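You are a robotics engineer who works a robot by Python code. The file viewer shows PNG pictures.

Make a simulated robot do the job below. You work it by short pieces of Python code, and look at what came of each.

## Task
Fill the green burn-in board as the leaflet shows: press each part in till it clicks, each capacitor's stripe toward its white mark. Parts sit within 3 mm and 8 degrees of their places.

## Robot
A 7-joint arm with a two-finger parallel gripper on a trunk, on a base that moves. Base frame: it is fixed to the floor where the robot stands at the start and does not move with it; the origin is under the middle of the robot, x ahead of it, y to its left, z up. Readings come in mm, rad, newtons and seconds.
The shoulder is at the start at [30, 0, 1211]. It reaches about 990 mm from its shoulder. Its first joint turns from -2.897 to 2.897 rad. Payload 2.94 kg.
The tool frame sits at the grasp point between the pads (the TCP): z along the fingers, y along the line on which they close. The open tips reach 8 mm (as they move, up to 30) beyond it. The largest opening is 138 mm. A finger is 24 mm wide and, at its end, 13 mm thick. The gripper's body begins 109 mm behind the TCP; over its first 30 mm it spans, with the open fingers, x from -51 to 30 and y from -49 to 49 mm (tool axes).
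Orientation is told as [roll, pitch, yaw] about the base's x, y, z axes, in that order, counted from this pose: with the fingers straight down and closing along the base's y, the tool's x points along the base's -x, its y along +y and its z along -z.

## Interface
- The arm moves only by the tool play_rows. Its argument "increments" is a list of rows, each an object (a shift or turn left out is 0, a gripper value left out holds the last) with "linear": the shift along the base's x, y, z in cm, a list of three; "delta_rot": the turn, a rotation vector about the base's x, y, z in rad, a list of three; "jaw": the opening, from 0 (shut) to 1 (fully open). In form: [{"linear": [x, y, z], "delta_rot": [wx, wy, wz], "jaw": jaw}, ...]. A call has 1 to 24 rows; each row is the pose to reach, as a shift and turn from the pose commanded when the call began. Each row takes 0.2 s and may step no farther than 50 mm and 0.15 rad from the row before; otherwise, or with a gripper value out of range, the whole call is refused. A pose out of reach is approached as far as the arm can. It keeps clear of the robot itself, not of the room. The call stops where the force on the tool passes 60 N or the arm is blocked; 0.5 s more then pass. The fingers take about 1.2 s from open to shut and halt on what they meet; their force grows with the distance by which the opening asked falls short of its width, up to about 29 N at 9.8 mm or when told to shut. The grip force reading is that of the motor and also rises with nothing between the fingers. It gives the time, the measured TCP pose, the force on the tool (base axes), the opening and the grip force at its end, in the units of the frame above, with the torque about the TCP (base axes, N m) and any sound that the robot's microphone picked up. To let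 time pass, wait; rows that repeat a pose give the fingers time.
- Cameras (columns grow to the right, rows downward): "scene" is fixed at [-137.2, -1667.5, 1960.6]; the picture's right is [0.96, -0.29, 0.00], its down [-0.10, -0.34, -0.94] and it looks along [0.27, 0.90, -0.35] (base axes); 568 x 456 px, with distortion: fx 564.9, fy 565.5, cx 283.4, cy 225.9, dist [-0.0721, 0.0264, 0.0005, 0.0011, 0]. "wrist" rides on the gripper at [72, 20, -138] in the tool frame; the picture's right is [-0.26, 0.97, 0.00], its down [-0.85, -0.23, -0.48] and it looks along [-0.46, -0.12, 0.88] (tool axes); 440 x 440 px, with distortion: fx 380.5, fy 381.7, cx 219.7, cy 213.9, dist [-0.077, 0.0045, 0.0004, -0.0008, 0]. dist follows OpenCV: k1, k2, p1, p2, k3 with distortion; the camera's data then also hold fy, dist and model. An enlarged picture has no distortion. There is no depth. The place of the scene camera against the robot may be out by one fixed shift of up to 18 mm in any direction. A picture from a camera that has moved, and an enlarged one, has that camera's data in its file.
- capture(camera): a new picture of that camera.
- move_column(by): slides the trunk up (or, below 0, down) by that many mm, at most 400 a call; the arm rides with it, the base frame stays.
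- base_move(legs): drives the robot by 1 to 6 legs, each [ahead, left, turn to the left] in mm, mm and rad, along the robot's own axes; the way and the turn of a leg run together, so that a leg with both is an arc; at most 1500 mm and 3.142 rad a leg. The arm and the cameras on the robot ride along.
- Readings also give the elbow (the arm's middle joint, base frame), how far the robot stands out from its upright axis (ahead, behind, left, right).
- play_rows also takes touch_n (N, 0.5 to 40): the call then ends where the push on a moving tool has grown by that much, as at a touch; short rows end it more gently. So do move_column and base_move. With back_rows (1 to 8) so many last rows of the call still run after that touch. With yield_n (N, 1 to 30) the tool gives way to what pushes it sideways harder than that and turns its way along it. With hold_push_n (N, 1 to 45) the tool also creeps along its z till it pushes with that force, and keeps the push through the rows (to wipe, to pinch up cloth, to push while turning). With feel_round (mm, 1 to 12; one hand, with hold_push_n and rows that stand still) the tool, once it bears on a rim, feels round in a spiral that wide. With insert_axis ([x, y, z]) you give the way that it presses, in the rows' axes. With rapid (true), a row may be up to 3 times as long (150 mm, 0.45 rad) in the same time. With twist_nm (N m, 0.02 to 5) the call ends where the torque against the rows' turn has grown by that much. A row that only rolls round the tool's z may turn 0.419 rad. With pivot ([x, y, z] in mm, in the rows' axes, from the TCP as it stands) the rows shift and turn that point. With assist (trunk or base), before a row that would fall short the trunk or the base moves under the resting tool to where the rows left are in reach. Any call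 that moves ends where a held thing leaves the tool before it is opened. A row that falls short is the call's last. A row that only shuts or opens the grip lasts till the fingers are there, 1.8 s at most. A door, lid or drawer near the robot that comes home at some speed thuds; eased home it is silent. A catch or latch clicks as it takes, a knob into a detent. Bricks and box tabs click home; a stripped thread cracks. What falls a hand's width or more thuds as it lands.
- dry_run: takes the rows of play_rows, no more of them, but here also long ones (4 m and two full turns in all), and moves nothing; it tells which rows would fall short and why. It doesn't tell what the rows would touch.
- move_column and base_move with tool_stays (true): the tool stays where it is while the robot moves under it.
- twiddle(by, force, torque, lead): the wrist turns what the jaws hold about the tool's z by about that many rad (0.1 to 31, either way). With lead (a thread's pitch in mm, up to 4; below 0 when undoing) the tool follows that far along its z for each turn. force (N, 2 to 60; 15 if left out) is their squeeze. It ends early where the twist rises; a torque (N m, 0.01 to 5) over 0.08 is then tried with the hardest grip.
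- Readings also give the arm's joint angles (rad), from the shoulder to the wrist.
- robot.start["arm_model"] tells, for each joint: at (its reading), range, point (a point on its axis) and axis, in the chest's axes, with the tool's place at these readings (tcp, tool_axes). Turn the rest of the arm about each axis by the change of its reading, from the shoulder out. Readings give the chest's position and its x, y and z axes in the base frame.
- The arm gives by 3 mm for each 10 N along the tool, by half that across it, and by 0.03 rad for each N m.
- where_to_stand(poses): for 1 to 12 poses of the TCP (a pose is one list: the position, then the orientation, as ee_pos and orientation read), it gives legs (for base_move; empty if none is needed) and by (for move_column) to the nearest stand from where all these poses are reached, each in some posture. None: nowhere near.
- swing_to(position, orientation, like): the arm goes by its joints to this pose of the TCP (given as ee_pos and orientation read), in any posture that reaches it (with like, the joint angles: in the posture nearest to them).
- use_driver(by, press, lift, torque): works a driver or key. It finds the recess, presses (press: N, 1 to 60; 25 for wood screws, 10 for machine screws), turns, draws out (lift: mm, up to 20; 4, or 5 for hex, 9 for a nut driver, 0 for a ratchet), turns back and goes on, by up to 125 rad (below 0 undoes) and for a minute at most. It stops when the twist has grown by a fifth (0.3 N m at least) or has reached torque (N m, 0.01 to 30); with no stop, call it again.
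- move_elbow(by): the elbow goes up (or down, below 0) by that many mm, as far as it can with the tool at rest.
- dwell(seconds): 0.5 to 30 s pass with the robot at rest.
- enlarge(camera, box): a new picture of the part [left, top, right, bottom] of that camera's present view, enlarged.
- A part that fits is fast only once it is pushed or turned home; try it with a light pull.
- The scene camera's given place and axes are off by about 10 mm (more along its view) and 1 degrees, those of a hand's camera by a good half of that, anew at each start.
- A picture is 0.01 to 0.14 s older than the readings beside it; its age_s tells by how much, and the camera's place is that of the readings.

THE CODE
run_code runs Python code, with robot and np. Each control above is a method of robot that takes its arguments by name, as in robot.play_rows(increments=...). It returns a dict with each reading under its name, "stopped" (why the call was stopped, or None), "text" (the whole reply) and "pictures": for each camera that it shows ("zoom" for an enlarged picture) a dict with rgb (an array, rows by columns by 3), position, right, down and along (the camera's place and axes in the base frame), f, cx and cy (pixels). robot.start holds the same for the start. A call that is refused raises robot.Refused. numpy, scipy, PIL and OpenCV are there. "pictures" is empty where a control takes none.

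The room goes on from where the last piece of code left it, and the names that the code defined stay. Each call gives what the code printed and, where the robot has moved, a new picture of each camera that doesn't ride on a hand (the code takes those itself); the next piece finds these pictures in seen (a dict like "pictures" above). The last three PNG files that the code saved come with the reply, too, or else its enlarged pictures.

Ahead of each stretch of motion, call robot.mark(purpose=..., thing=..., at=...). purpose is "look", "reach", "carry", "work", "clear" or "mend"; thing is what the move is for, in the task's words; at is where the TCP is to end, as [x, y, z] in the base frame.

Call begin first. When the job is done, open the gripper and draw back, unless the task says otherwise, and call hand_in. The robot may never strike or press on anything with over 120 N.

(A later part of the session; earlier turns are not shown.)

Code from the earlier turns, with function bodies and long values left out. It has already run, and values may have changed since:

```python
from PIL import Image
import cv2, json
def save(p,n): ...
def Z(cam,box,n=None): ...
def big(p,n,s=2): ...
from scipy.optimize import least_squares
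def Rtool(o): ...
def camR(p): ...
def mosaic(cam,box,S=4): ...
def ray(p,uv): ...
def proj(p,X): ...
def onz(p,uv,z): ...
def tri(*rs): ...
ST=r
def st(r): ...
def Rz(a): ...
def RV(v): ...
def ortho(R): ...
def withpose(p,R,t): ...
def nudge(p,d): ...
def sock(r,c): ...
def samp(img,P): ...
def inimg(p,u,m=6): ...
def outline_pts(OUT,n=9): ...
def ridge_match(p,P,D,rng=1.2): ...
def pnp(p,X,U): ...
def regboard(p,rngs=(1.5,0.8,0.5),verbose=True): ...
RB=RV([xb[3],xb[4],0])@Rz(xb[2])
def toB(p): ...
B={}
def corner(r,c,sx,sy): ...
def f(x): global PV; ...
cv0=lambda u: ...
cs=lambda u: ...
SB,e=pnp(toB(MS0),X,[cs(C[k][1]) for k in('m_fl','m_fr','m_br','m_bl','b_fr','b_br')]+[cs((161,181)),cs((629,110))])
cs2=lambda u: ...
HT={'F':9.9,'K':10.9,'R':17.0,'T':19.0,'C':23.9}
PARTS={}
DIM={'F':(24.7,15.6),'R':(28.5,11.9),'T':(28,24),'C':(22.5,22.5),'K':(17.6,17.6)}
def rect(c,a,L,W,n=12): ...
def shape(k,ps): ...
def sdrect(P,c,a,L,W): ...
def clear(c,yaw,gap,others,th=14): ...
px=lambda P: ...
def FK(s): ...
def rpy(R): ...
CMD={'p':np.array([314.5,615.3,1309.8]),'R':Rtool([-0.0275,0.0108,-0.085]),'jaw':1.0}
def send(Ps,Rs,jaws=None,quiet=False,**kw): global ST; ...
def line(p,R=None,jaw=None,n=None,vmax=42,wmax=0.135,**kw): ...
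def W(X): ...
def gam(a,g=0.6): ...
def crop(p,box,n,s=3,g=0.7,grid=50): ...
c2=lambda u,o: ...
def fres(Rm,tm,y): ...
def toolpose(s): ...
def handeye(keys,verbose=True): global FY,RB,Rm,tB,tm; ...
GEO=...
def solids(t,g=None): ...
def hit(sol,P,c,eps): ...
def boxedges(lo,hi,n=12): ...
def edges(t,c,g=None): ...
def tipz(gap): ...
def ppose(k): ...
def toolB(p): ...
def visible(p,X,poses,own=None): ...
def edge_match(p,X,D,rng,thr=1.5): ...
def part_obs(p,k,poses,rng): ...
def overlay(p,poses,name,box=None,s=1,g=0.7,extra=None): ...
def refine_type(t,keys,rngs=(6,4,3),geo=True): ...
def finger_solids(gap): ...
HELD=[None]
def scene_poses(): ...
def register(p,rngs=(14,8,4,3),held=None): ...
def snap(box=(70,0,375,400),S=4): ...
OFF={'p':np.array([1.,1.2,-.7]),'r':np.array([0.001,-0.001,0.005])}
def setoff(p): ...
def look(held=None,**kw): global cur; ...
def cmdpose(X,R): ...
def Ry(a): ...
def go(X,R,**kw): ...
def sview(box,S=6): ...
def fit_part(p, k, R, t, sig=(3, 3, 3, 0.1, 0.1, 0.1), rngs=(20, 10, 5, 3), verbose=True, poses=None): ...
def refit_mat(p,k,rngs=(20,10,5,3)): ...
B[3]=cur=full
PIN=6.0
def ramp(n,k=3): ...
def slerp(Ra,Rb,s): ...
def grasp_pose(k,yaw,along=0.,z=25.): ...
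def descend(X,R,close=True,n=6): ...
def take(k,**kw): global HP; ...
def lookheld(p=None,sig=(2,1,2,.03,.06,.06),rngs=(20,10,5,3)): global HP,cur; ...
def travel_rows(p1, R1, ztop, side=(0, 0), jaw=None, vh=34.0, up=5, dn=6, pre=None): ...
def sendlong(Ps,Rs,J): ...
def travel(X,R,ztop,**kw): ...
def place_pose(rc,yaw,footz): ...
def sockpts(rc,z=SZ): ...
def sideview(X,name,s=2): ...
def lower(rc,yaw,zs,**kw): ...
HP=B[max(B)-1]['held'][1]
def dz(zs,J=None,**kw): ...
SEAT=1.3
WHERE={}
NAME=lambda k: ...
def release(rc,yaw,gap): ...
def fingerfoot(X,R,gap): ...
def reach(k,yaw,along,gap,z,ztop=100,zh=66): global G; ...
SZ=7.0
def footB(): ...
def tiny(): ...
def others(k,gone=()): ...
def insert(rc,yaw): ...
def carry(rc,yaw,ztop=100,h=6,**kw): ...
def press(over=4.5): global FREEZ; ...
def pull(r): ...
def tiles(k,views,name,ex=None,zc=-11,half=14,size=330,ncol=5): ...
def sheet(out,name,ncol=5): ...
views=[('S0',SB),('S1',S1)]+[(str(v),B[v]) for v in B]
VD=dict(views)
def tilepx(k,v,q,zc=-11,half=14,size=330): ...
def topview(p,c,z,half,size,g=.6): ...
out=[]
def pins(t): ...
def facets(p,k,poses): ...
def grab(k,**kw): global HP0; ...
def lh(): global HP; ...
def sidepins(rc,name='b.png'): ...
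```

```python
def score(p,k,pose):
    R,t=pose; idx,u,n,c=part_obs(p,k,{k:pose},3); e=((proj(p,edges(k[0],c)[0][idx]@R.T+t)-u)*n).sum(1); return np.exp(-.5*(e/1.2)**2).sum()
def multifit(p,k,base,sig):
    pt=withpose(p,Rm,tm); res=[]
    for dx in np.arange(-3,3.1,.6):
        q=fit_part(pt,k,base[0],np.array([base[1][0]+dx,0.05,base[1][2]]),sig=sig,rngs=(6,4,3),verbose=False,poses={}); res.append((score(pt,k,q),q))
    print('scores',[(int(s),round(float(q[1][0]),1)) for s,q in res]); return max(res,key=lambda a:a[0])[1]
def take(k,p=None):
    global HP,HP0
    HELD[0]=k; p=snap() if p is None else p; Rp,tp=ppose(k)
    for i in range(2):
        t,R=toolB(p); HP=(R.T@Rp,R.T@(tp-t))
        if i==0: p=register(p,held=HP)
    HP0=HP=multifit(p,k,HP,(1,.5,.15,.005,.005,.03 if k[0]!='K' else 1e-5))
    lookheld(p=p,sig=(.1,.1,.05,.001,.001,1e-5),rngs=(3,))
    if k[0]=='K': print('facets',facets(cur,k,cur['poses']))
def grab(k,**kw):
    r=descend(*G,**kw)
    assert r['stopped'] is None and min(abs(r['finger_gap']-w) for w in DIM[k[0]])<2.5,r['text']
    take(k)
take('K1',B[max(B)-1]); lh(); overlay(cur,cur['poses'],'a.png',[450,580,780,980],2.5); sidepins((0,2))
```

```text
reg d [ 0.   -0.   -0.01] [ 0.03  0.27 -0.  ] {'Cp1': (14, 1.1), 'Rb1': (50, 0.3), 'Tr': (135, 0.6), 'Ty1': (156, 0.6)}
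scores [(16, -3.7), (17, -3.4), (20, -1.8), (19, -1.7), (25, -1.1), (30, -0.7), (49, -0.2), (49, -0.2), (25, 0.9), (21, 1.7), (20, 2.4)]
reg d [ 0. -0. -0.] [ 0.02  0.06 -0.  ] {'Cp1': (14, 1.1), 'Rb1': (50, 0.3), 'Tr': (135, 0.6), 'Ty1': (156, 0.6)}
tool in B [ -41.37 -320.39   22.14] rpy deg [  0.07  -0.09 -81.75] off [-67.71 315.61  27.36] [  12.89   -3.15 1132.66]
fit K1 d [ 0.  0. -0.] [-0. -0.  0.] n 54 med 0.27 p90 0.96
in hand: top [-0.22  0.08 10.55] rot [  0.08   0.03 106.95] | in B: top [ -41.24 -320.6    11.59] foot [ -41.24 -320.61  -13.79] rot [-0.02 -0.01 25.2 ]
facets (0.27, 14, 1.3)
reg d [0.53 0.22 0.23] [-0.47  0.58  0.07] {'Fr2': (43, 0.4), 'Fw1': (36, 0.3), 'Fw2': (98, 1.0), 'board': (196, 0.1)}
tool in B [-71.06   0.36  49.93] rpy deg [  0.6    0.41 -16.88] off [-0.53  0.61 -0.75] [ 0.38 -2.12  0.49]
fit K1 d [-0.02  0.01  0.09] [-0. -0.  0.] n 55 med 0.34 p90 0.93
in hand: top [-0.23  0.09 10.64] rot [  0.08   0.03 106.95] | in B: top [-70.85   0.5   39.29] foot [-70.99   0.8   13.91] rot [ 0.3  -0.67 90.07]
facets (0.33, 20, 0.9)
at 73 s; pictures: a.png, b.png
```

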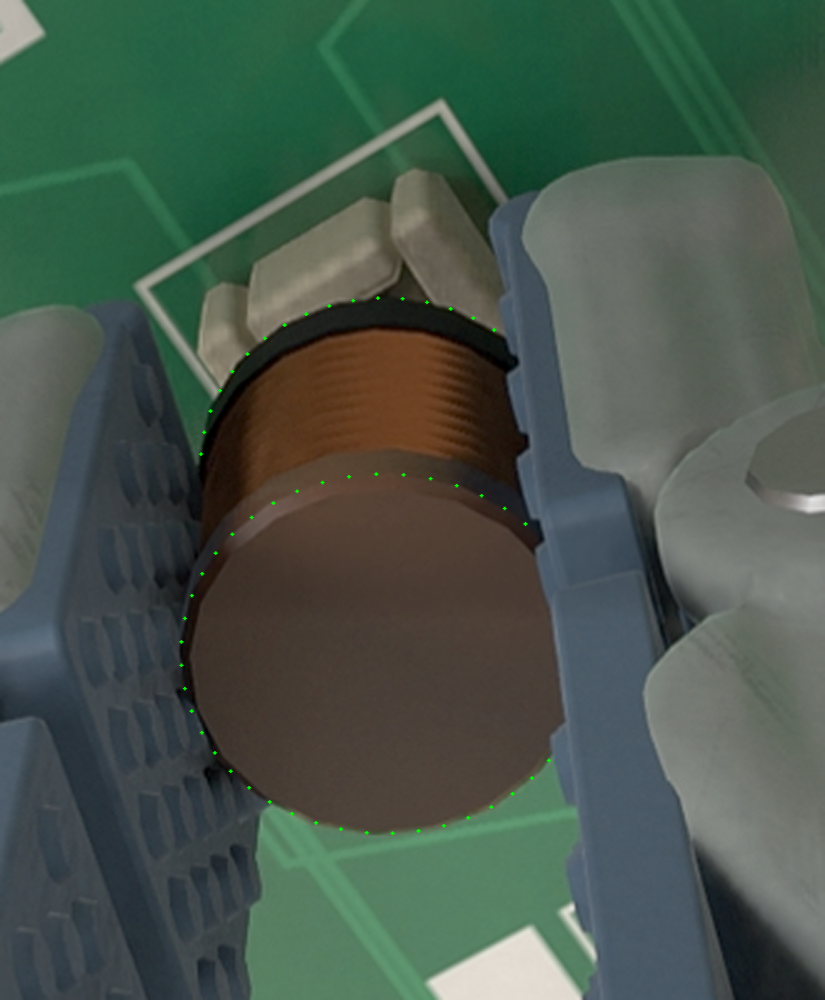

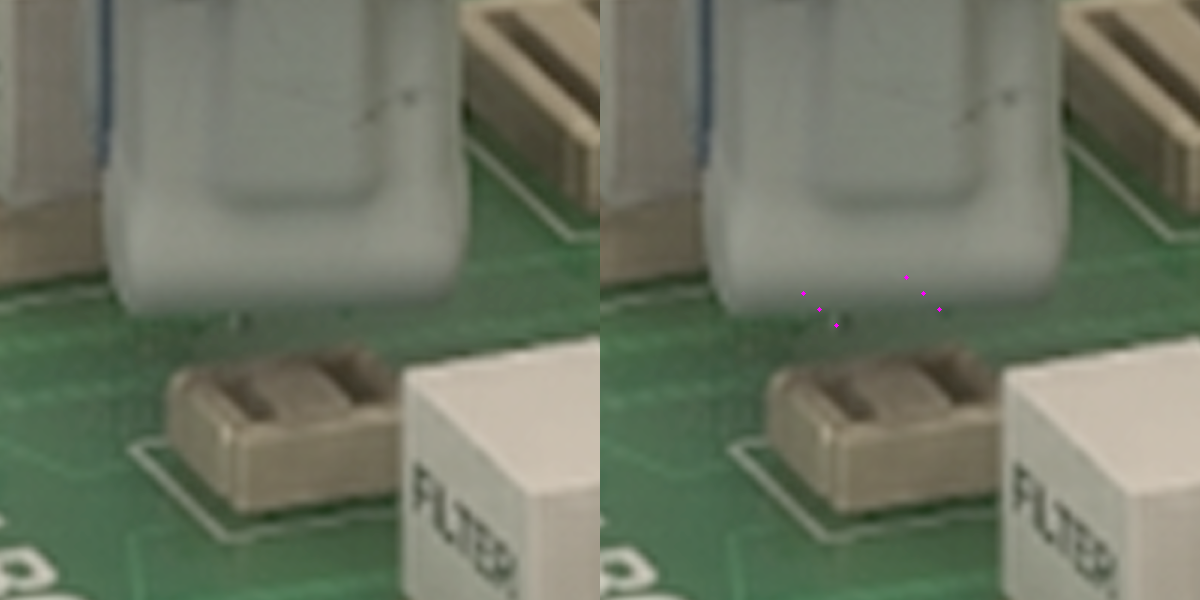

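```python
ok=insert((0,2),np.pi/2-0.01)
```

```text
t 73.8 cmd [ 427.39  461.81 1073.3 ] [   2.54   -2.81 -187.55] ee [428.0, 461.1, 1073.4] [0.004, 0.002, -0.186] fk [ 427.1   460.17 1073.26] [   3.09    0.17 -186.38] F [0.4, -0.4, -0.3] T [0.02, 0.01, -0.01] gap 17.9 28.5 chest [24.1, 289.3, 1210.7] stop None
   >> ["joints allow a turn about the tool's z of: [3.316, -4.538]"]
reg d [1.1  0.15 0.47] [-1.33 -1.23  0.61] {'Fr2': (34, 0.5), 'Fw1': (38, 0.4), 'Fw2': (91, 0.9), 'board': (194, 0.1)}
tool in B [-68.81  -0.55  44.04] rpy deg [  0.09  -0.07 -17.39] off [-1.05  1.08 -0.47] [-0.28 -1.93 -1.89]
fit K1 d [-0.    0.01  0.09] [-0.01  0.02  0.  ] n 55 med 0.34 p90 1.05
in hand: top [-0.22  0.09 10.63] rot [  0.1    0.02 106.95] | in B: top [-68.55  -0.52  33.41] foot [-68.55  -0.5    8.03] rot [ 0.   -0.04 89.56]
facets (0.36, 20, 0.1)
t 75.0 cmd [ 426.88  462.28 1068.68] [   1.85   -3.07 -189.92] ee [427.5, 461.8, 1069.4] [0.002, 0.001, -0.193] fk [ 426.47  462.36 1068.99] [   3.59   -1.92 -190.66] F [0.5, 0.1, -1.0] T [0.03, 0.01, -0.01] gap 17.9 28.3 chest [24.0, 289.3, 1210.7] stop None
   >> ["joints allow a turn about the tool's z of: [3.316, -4.538]"]
reg d [ 0.74 -0.54 -0.09] [-0.47  0.1  -2.81] {'Fr2': (29, 0.5), 'Fw1': (34, 0.5), 'Fw2': (88, 1.0), 'board': (183, 0.1)}
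tool in B [-69.55   0.55  39.29] rpy deg [  0.1   -0.09 -17.87] off [-0.69  0.54 -0.34] [-1.14 -1.8   4.25]
fit K1 d [-0.03 -0.    0.1 ] [ 0.01 -0.01 -0.  ] n 55 med 0.31 p90 1.27
in hand: top [-0.24  0.08 10.65] rot [  0.08   0.05 106.95] | in B: top [-69.28   0.57  28.64] foot [-69.26   0.58   3.26] rot [-0.04 -0.02 89.08]
facets (0.36, 20, -0.3)
t 75.9 cmd [ 426.88  462.28 1062.22] [   1.85   -3.07 -189.92] ee [427.1, 462.2, 1066.7] [0.002, -0.001, -0.193] fk [ 428.02  460.78 1067.45] [   2.66   -1.39 -194.34] F [-0.1, -0.5, 12.8] T [-0.04, 0.15, -0.04] gap 17.9 28.3 chest [24.4, 289.0, 1211.6] stop None
   >> ["joints allow a turn about the tool's z of: [3.316, -4.538]", 'heard: snap']
reg d [ 0.07  0.15 -0.  ] [ 0.66 -0.12 -1.11] {'Fr2': (29, 0.5), 'Fw1': (33, 0.5), 'Fw2': (88, 1.0), 'board': (177, 0.1)}
tool in B [-69.37   0.15  37.49] rpy deg [  0.13  -0.09 -17.92] off [-0.91  0.91 -5.01] [-1.61 -1.61  5.12]
fit K1 d [-0.04 -0.01  0.09] [ 0.01  0.   -0.  ] n 55 med 0.27 p90 1.5
in hand: top [-0.25  0.08 10.64] rot [  0.09   0.04 106.95] | in B: top [-69.09   0.17  26.85] foot [-69.07   0.19   1.47] rot [-0.03 -0.05 89.03]
facets (0.37, 20, -0.4)
t 76.6 cmd [ 426.88  462.28 1068.18] [   1.85   -3.07 -189.92] ee [427.2, 462.2, 1066.7] [0.001, 0.001, -0.193] fk [ 427.91  462.07 1066.88] [   1.75    0.71 -193.41] F [-0.1, 0.4, -2.8] T [0.01, 0.04, 0.0] gap 17.9 29.2 chest [25.8, 290.0, 1210.9] stop None
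   >> ["joints allow a turn about the tool's z of: [3.316, -4.538]"]
reg d [ 0.03 -0.73  0.41] [ 0.18 -0.82 -1.37] {'Fr2': (29, 0.4), 'Fw1': (33, 0.5), 'Fw2': (88, 0.9), 'board': (177, 0.1)}
tool in B [-69.35   0.17  37.5 ] rpy deg [  0.06  -0.02 -17.9 ] off [-0.93  0.89  0.95] [-0.69 -3.06  4.74]
fit K1 d [-0.04 -0.01  0.1 ] [ 0.01 -0.02 -0.  ] n 55 med 0.31 p90 1.47
in hand: top [-0.25  0.08 10.65] rot [  0.07   0.04 106.95] | in B: top [-69.08   0.18  26.86] foot [-69.09   0.18   1.47] rot [ 0.03 -0.01 89.05]
facets (0.38, 20, -0.4)
HOLDS 0.009733589488376992
at 77 s; pictures: scene, a.png
```

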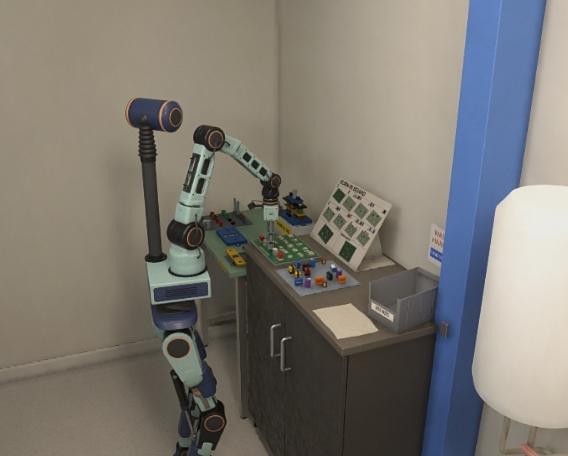

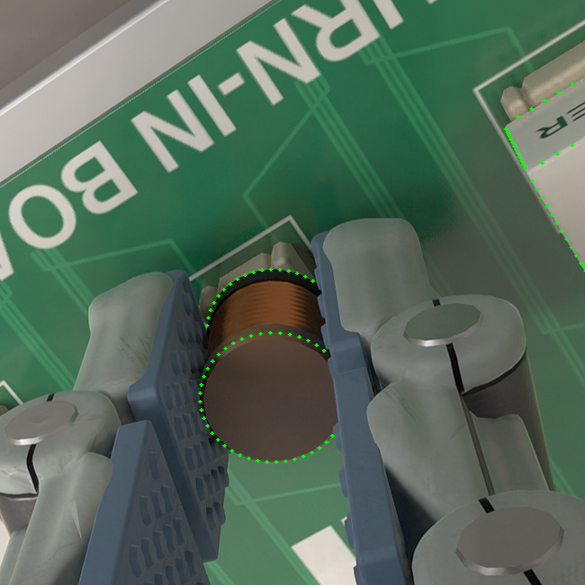

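```python
import builtins
def print(*a,**k):
    if a and isinstance(a[0],str) and QUIET:
        if a[0] in('tool in B',): return
        if a[0]=='reg d':
            bad={x:y for x,y in a[3].items() if y[1]>1.4 and y[0]>15}
            if bad or np.abs(a[1]).max()>2.5 or np.abs(a[2]).max()>9: builtins.print('reg',a[1],a[2],bad)
            return
        if a[0]=='fit':
            if a[8]>0.8 or np.abs(a[3]).max()>.5: builtins.print(*a)
            return
        if a[0]=='t' and len(a)>20: builtins.print('t',a[1],'F',a[12],'gap',a[16],a[17],'stop',a[-1]); return
        if a[0]=='   >>':
            e=[x for x in a[1] if not x.startswith('joints allow')]
            if e: builtins.print('   >>',e)
            return
        if a[0]=='in hand: top': builtins.print('hand',a[1],a[3],'foot',a[7],'rot',a[9]); return
    builtins.print(*a,**k)
QUIET=True
release((0,2),np.pi/2,25)
reach('K2',np.radians(-86),0,25,22.5,zh=58)
```

```text
open 24.3 [-0.5, 0.6, 0.8] None None
t 81.6 F [-0.1, -0.5, 0.3] gap 24.3 0.0 stop None
clear [(11.5, 'Ro1'), (10.1, 'Ro1')]
at 82 s; pictures: scene, a.png
```

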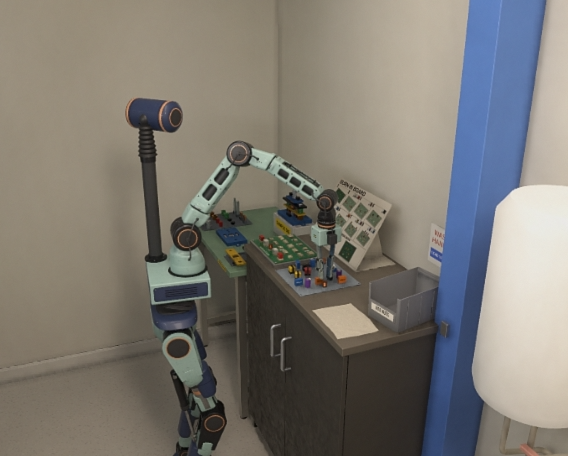

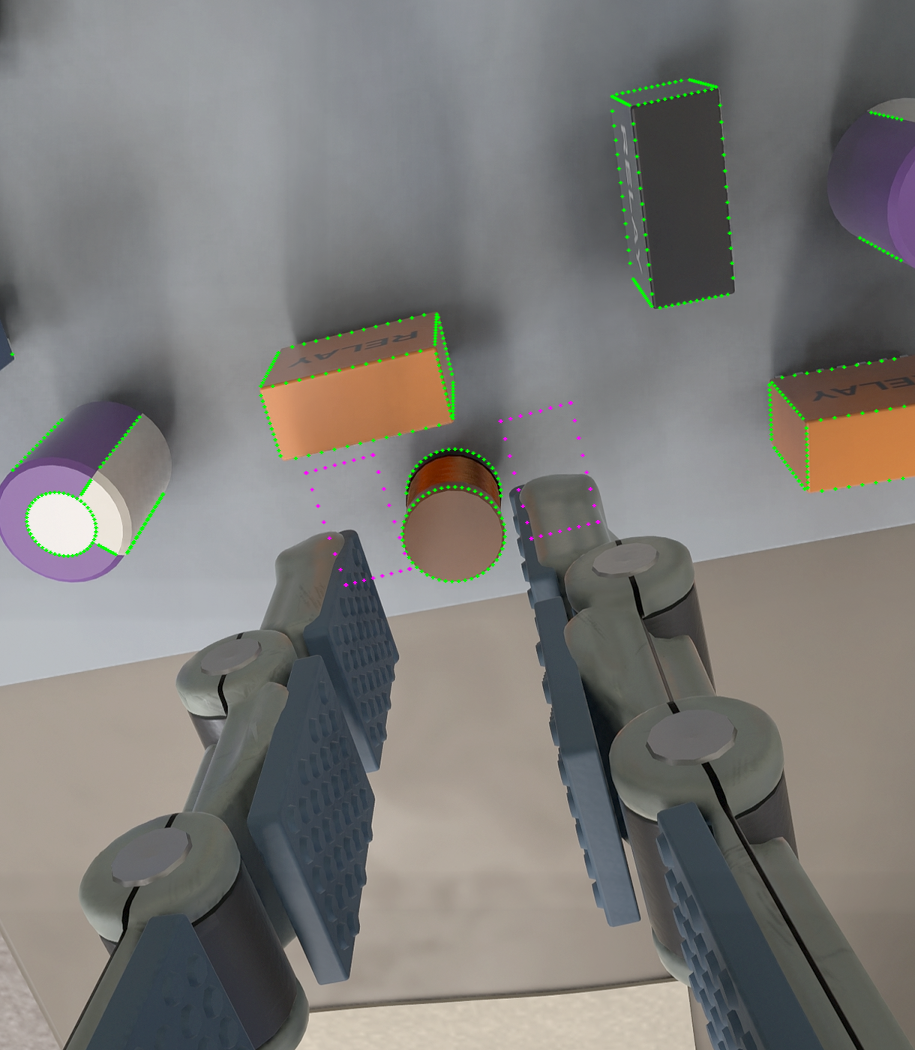

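```python
def carry(rc,yaw,ztop=100,h=6,**kw):
    X,R=place_pose(rc,yaw,SZ+h); robot.mark(purpose='carry',thing=NAME(HELD[0]),at=W(X-[0,0,SZ+h-SEAT]).round().tolist())
    cl=clear(X[:2],rpy(R)[2],ST['finger_gap']+7,{k:np.r_[sock(*v)[:2],np.pi/2] for k,v in WHERE.items()},13); print('board clear',cl,'tool yaw',np.degrees(rpy(R)[2]).round()); assert min(cl)[0]>3
    OFF['p']=np.array([-1.0,0.7,0.0]); OFF['r']=np.array([0,0.,0.002])
    r=travel(X,R,ztop,**kw); lh(); print('target',sock(*rc))
    overlay(cur,cur['poses'],'a.png',[200,300,1050,1050],0.9,extra=sockpts(rc,7))
grab('K2'); carry((1,4),np.pi/2); sidepins((1,4))
```

```text
t 83.7 F [0.2, -0.1, 0.1] gap 17.7 28.4 stop None
   >> ['mean force: [0.14, -0.14, 0.3]']
scores [(21, -2.7), (22, -2.0), (22, -2.0), (22, -1.8), (48, -0.5), (48, -0.5), (48, -0.5), (21, 0.7), (20, 1.4), (20, 2.2), (22, 2.7)]
hand [-0.47 -0.04 11.44] [ -0.1   -0.28 170.4 ] foot [  -3.33 -378.56  -13.8 ] rot [-0.3  -0.25 84.5 ]
facets (0.35, 20, 0.8)
board clear [(48.4, 'Fr2'), (11.2, 'Fr2')] tool yaw -80.0
t 87.7 F [0.1, 0.0, 0.5] gap 17.3 29.4 stop None
hand [-0.48 -0.05 11.46] [ -0.11  -0.25 170.4 ] foot [ -23.07 -104.34   12.21] rot [ 0.16 -0.04 90.04]
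facets (0.35, 12, 1.0)
target [ -23. -104.    0.]
at 88 s; pictures: scene, a.png, b.png
```

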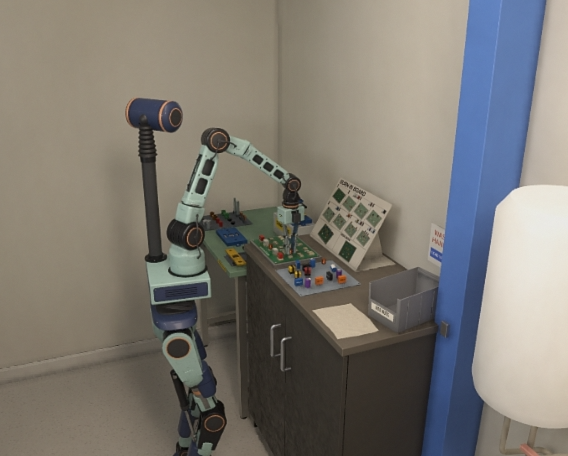

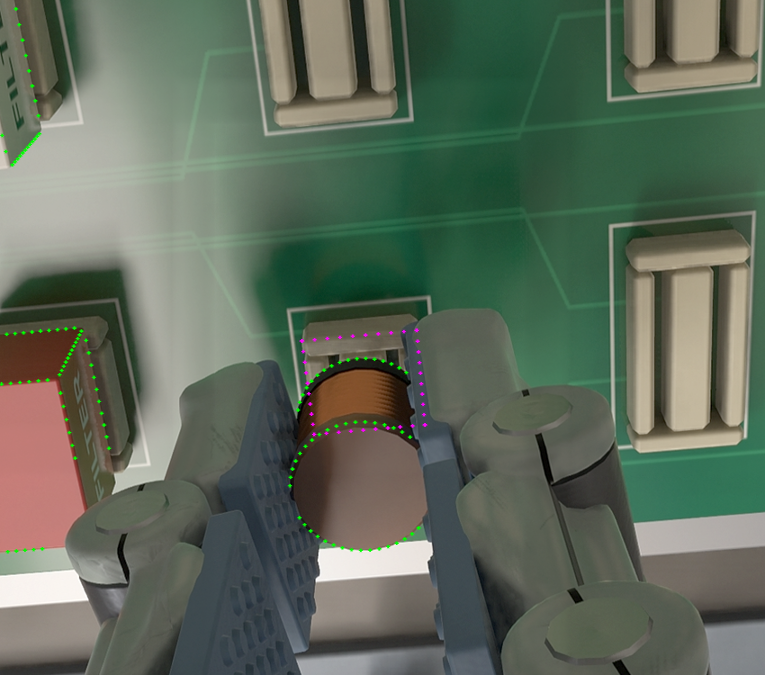

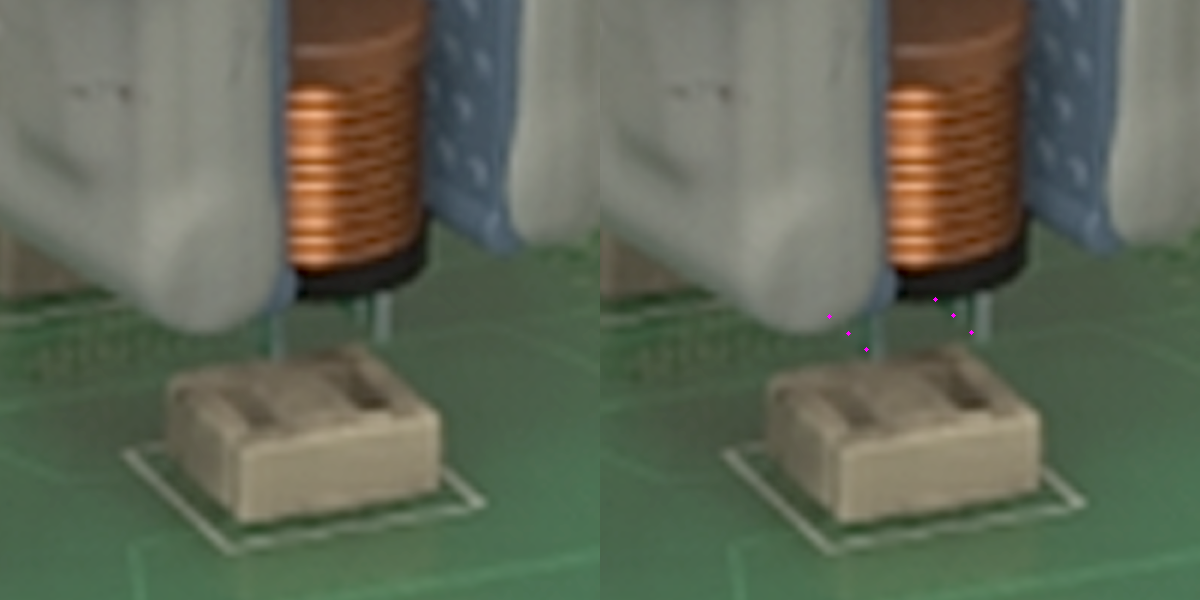

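```python
QUIET=False
lookheld(p=cur,sig=(.5,.5,.15,.03,.03,1e-5),rngs=(6,4,3)); overlay(cur,cur['poses'],'a.png',[480,640,740,960],3); print(facets(cur,'K2',cur['poses']))
QUIET=True
```

```text
reg d [ 0.01 -0.    0.  ] [ 0.05  0.24 -0.02] {'Fr2': (83, 0.5), 'Fw1': (101, 0.8), 'Rb2': (108, 0.6), 'Rk1': (69, 0.3), 'Tr': (70, 0.4), 'Ty1': (48, 0.6), 'board': (162, 0.1)}
tool in B [ -22.96 -103.84   49.06] rpy deg [ -0.32  -0.16 -80.36] off [-1.1   1.06  0.76] [-0.85 -3.48  1.27]
fit K2 d [-0.    0.01  0.  ] [-0.15 -0.05  0.  ] n 50 med 0.29 p90 1.16
in hand: top [-0.48 -0.07 11.47] rot [ -0.27  -0.24 170.4 ] | in B: top [ -23.01 -104.36   37.59] foot [ -23.02 -104.35   12.21] rot [ 0.02 -0.03 90.04]
(0.34, 12, 1.0)
at 88 s; pictures: a.png
```

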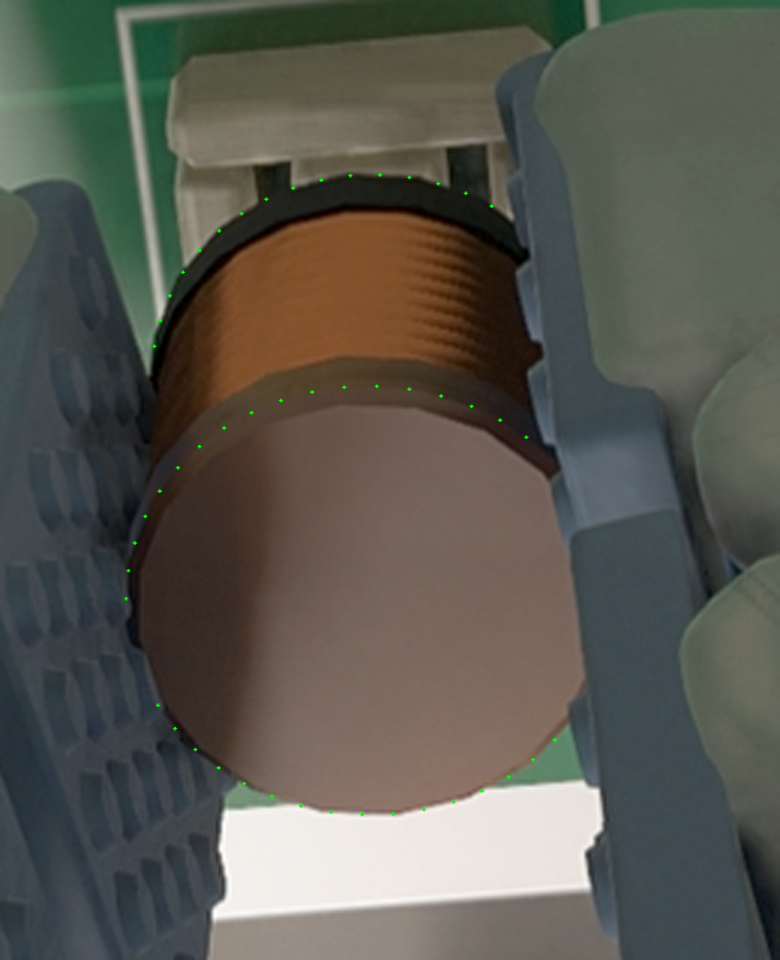

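```python
def facets(p,k,poses):
    R,t=poses[k]; a=np.linspace(0,2*np.pi,360,endpoint=False); r=GEO['K'][0]; out=[]
    for z in (0,-GEO['K'][1]):
        X=np.c_[r*np.cos(a),r*np.sin(a),a*0+z]@R.T+t; D=np.c_[-np.sin(a),np.cos(a),a*0]@R.T
        ok,u,n=edge_match(p,X,D,3,2.5); ok&=visible(p,X,poses,k); e=((u-proj(p,X))*n).sum(1)*np.sign(((proj(p,X)-proj(p,t+R[:,2]*z))*n).sum(1))
        if ok.sum()<40: out.append(None); continue
        m=20; A=np.c_[np.cos(m*a),np.sin(m*a),a*0+1,np.cos(a),np.sin(a)][ok]; c=least_squares(lambda c:A@c-e[ok],np.zeros(5),loss='cauchy',f_scale=.4).x
        out.append((round(float(np.hypot(*c[:2])),2),int(ok.sum()),round(float(np.degrees(np.arctan2(c[1],c[0]))/m),1)))
    return out
print(facets(cur,'K2',cur['poses'])); q=B[max(B)-2]; print(q['st']['finger_gap'],facets(q,'K2',q['poses']))
```

```text
[(0.33, 237, 0.9), (0.42, 125, 1.9)]
17.7 [(0.32, 275, 0.7), (0.34, 131, 0.4)]
at 88 s; pictures: none, as the robot has not moved
```

```python
lh(); ok=insert((1,4),np.pi/2-0.017)
if ok:
    release((1,4),np.pi/2,25); PARTS['K3'][2]=np.radians(5.7)
    reach('K3',PARTS['K3'][2]-np.pi/2,0,25,22.5,zh=60,ztop=95)
```

```text
hand [-0.48 -0.05 11.46] [ -0.11  -0.25 170.4 ] foot [ -23.08 -104.34   12.21] rot [ 0.15 -0.04 90.04]
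facets [(0.34, 236, 0.9), (0.43, 125, 1.6)]
t 89.0 F [0.1, 0.1, -0.7] gap 17.3 28.0 stop None
hand [-0.46 -0.06 11.4 ] [ -0.1   -0.26 170.4 ] foot [ -23.08 -103.55    3.73] rot [ 0.09 -0.05 89.07]
facets [(0.34, 252, 0.6), (0.38, 120, 0.2)]
t 90.0 F [-1.0, -1.0, 10.1] gap 17.3 28.6 stop None
   >> ['heard: snap']
hand [-0.47 -0.05 11.4 ] [ -0.08  -0.28 170.4 ] foot [ -22.98 -103.81    1.48] rot [ 0.01 -0.1  89.04]
facets [(0.33, 252, 0.6), (0.34, 124, 0.8)]
t 90.7 F [0.8, -0.3, -4.7] gap 17.3 29.0 stop None
hand [-0.47 -0.05 11.4 ] [ -0.07  -0.27 170.4 ] foot [ -22.96 -103.81    1.49] rot [ 0.08 -0.09 89.07]
facets [(0.32, 253, 0.6), (0.35, 124, 1.0)]
HOLDS 0.011497925769276662
open 25.1 [0.8, 0.4, -0.3] None None
t 94.7 F [0.0, 0.0, 0.4] gap 25.1 0.0 stop None
clear [(58.7, 'Cb1'), (20.6, 'Cb1')]
at 95 s; pictures: scene, a.png
```

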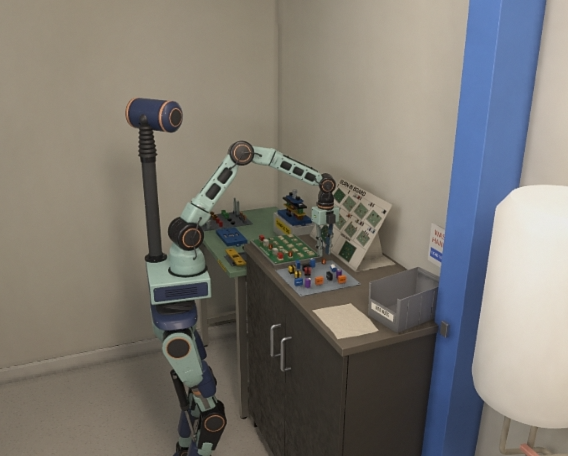

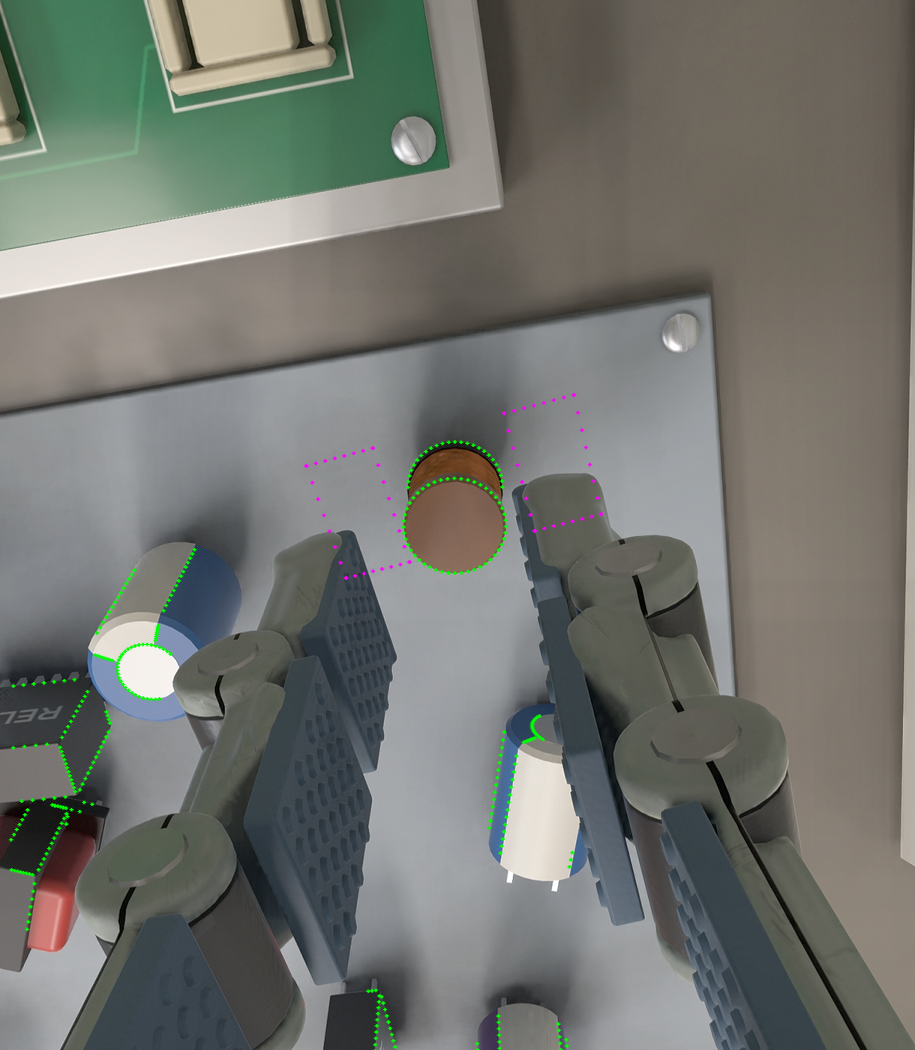

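```python
grab('K3'); carry((1,0),np.pi/2,ztop=95)
```

```text
t 96.6 F [-0.5, -0.7, 0.4] gap 17.7 28.5 stop None
   >> ['mean force: [-0.05, -0.18, -0.09]']
scores [(13, -3.9), (16, -2.4), (19, -2.0), (23, -1.5), (26, -1.4), (47, -0.6), (47, -0.5), (20, 0.5), (20, 0.5), (16, 1.9), (16, 1.9)]
hand [-0.55  0.08 11.23] [ 0.05  0.04 90.14] foot [  86.84 -191.17  -13.82] rot [0.13 0.15 5.7 ]
facets [(0.34, 243, 0.2), (0.38, 131, 0.3)]
board clear [(25.7, 'Fr1'), (25.6, 'Fr1')] tool yaw -0.0
t 101.0 F [1.3, 0.2, 0.6] gap 17.1 28.7 stop None
hand [-0.6   0.06 11.31] [ 0.05  0.05 90.14] foot [-22.44 104.    12.28] rot [-0.06  0.15 89.79]
facets [(0.39, 249, -0.4), (0.36, 122, 0.2)]
target [-23. 104.   0.]
at 101 s; pictures: scene, a.png
```

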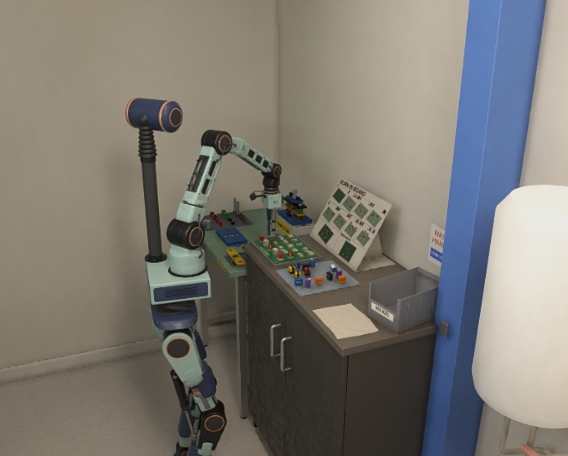

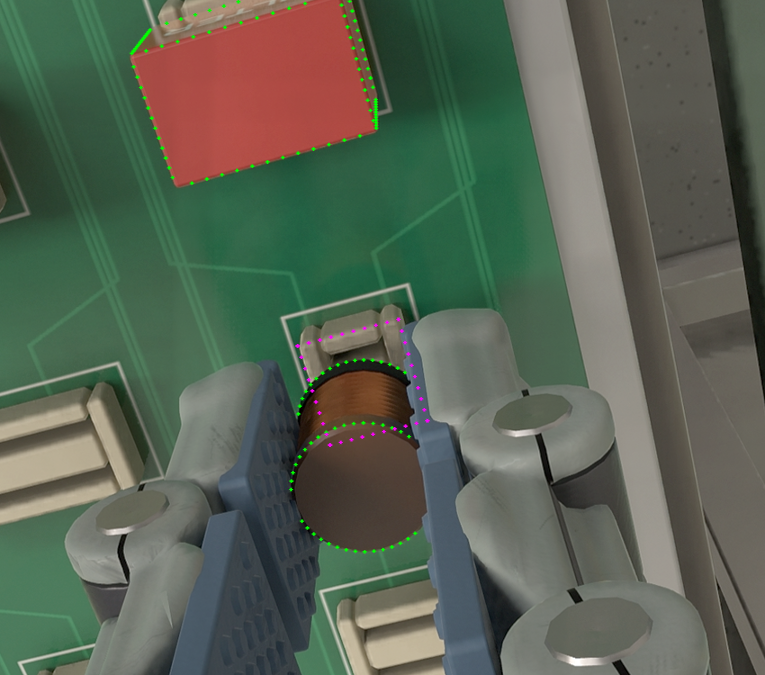

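```python
ok=insert((1,0),np.pi/2)
if ok:
    release((1,0),np.pi/2,25)
    reach('Rk2',PARTS['Rk2'][2]-np.pi/2,0,36,28,zh=62)
```

```text
t 102.3 F [0.9, 0.3, -0.2] gap 17.1 28.6 stop None
hand [-0.6   0.07 11.31] [ 0.05  0.05 90.14] foot [-23.14 103.78   4.17] rot [-0.04  0.09 90.28]
facets [(0.37, 249, -0.3), (0.36, 122, 0.2)]
t 103.4 F [-1.0, 0.4, 11.7] gap 17.6 28.4 stop None
   >> ['heard: snap']
hand [-0.59  0.07 11.3 ] [ 0.05  0.05 90.14] foot [-23.12 104.17   1.57] rot [-0.11  0.04 90.28]
facets [(0.43, 274, -0.8), (0.31, 128, 0.6)]
t 104.1 F [1.3, -0.1, -2.4] gap 17.6 29.2 stop None
hand [-0.59  0.06 11.3 ] [ 0.05  0.06 90.14] foot [-23.13 104.16   1.57] rot [-0.01  0.11 90.27]
facets [(0.44, 274, -0.9), (0.32, 128, 0.4)]
HOLDS -0.0009442994980020103
open 25.1 [-0.6, 0.1, -0.9] None None
t 109.2 F [0.6, 0.6, 0.5] gap 36.4 0.1 stop None
reg [ 0.14 -0.11  0.12] [-4.84  1.75 -1.47] {'Cb2': (29, 1.8), 'Tr': (86, 1.7)}
clear [(24.6, 'Cp2'), (7.3, 'Ro2')]
at 109 s; pictures: scene, a.png
```

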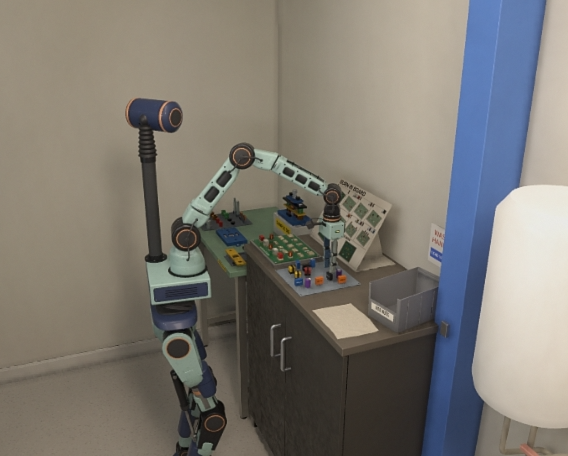

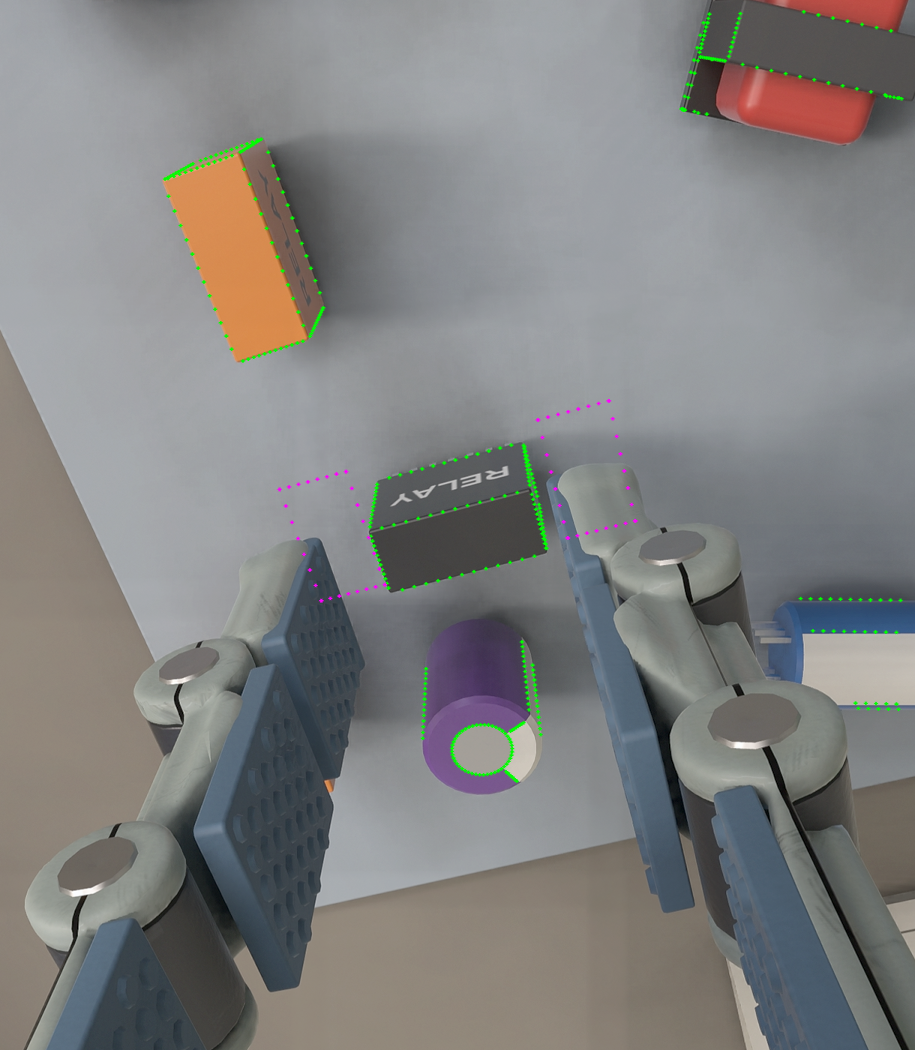

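```python
grab('Rk2'); carry((2,3),np.pi/2)
```

```text
t 111.4 F [-0.5, 0.1, -0.5] gap 28.8 28.9 stop None
   >> ['mean force: [0.01, -0.21, -0.04]']
scores [(15, -2.4), (15, -2.3), (16, -0.9), (19, -0.9), (54, 0.6), (54, 0.6), (54, 0.6), (24, 1.4), (20, 2.2), (13, 2.8), (22, 4.0)]
hand [ 0.57  0.26 10.14] [ 0.13  0.39 89.89] foot [  40.71 -330.4   -13.73] rot [ 0.25  0.18 89.98]
board clear [(68.9, 'K2'), (31.5, 'K2')] tool yaw 0.0
t 115.3 F [0.1, 0.7, -0.3] gap 28.8 28.5 stop None
hand [ 0.58  0.27 10.14] [ 0.08  0.42 89.88] foot [ 22.44 -52.29  12.56] rot [-0.11  0.1  89.94]
target [ 23. -52.   0.]
at 115 s; pictures: scene, a.png
```

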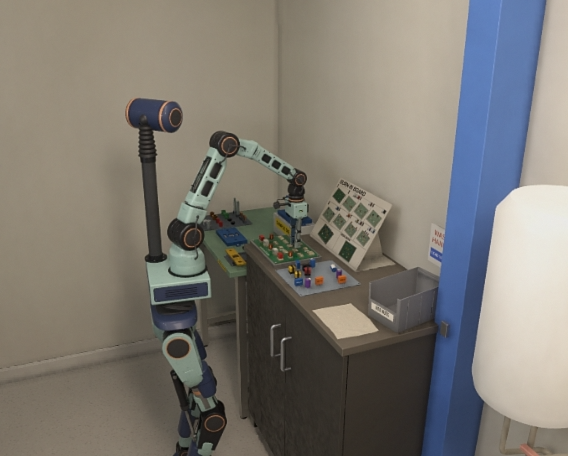

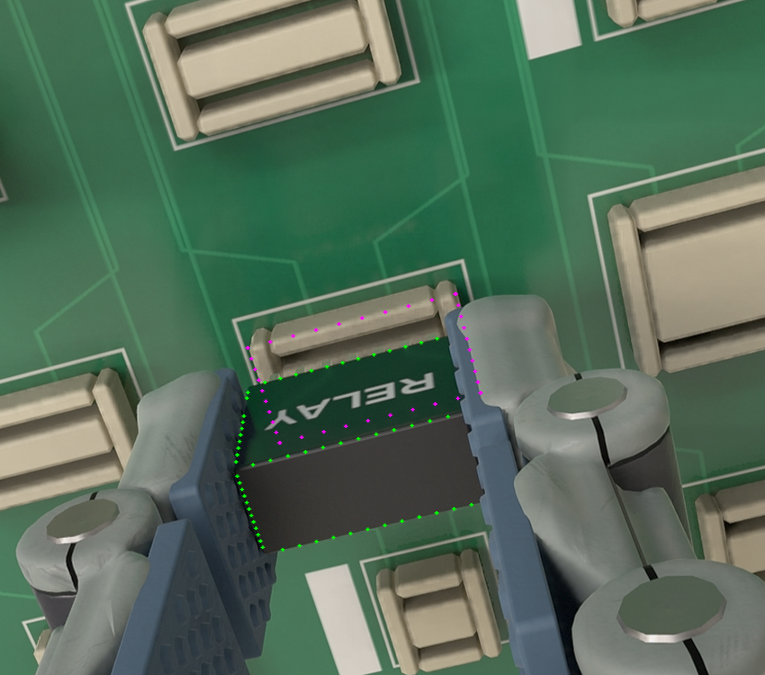

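```python
ok=insert((2,3),np.pi/2)
if ok:
    release((2,3),np.pi/2,35)
    reach('Rk1',PARTS['Rk1'][2]-np.pi/2,3.5,35,29,zh=59)
```

```text
t 116.6 F [0.1, 0.2, 4.2] gap 28.8 28.4 stop None
hand [ 0.54  0.27 10.08] [ 0.25  0.42 89.89] foot [ 23.17 -52.26   6.03] rot [ 0.01  0.08 89.95]
NOT IN
at 117 s; pictures: scene, a.png
```

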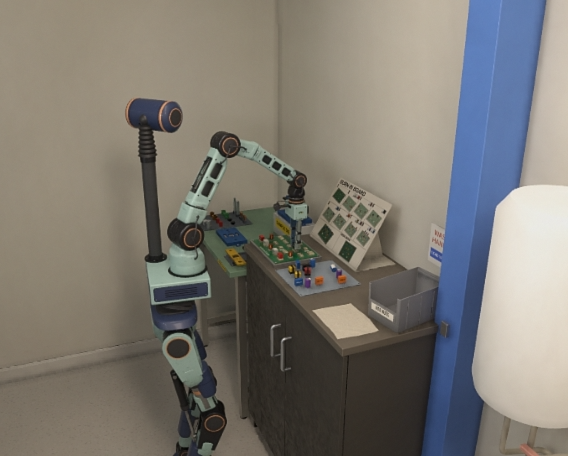

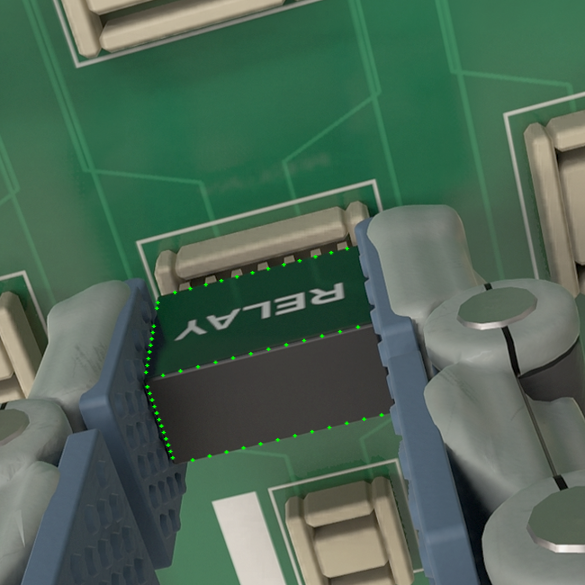

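```python
print(ST['ft_force'],ST['torque'],OFF)
def closeup(name='a.png',box=(180,135,260,215)):
    p=Z('wrist',box); p=withpose(p,camR(cur),cur['position']); p['st']=ST; R,t=cur['poses'][HELD[0]]
    overlay(p,cur['poses'],name,None,2.2,.6,extra=pins(HELD[0][0])@R.T+t); return p
closeup(); sidepins((2,3))
```

```text
[0.1, 0.2, 4.2] [0.01, 0.01, -0.01] {'p': array([-0.56,  1.2 , -2.24]), 'r': array([0., 0., 0.])}
at 117 s; pictures: a.png, b.png
```

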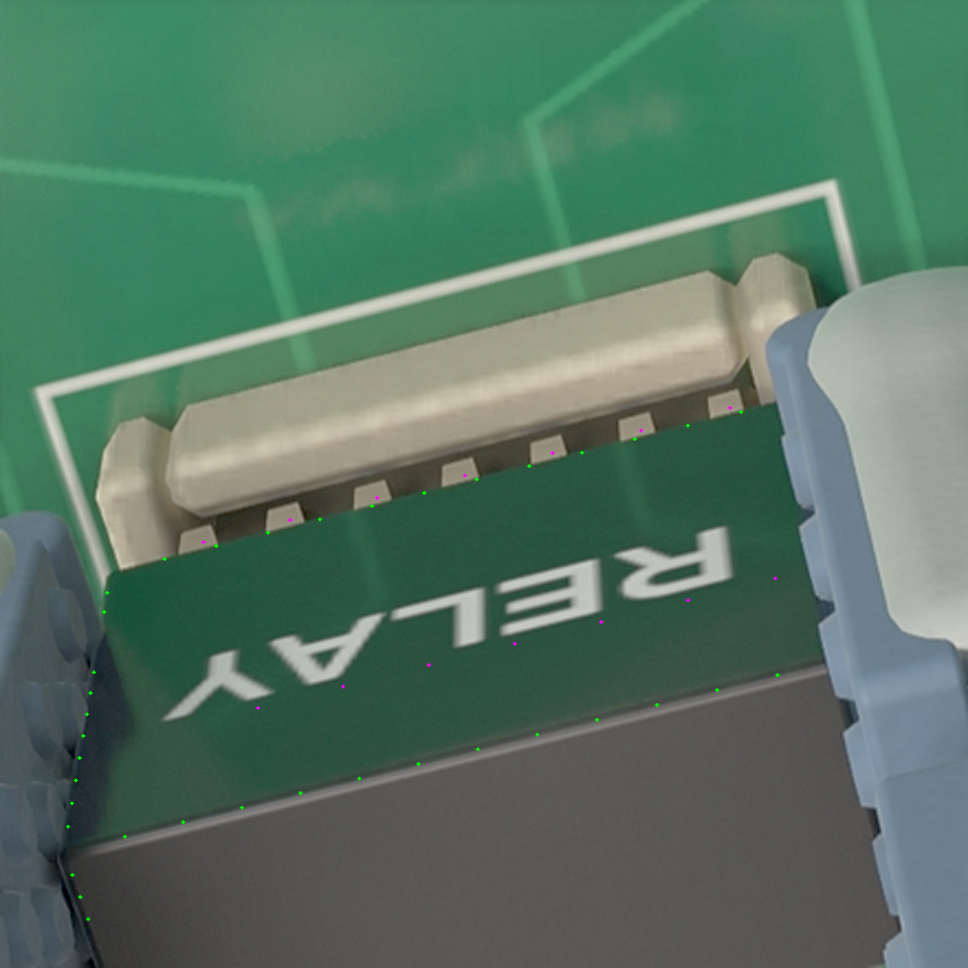

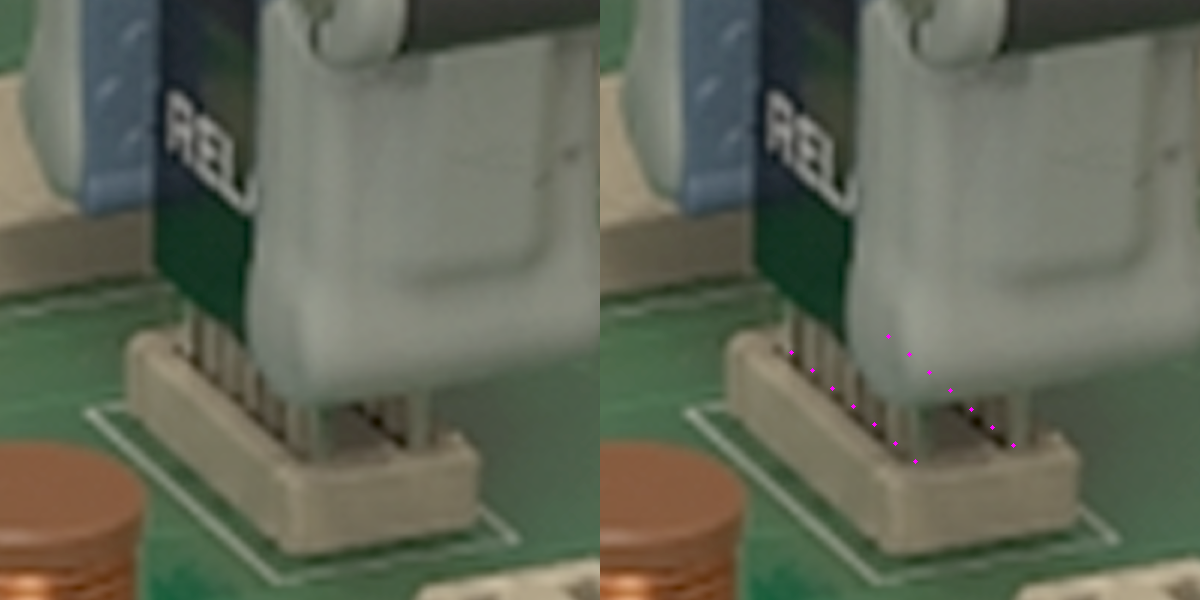

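```python
def shift(ds): return send([CMD['p']+RB@np.array(d,float) for d in ds],[CMD['R']]*len(ds))
r=shift([[0,0.4,0.3],[0,0.7,0]]); lh()
```

```text
t 117.1 F [-0.8, -1.1, 4.8] gap 28.8 28.6 stop None
hand [ 0.54  0.26 10.08] [ 0.25  0.42 89.89] foot [ 23.18 -52.24   5.89] rot [ 0.03  0.09 89.93]
at 117 s; pictures: scene, a.png
```

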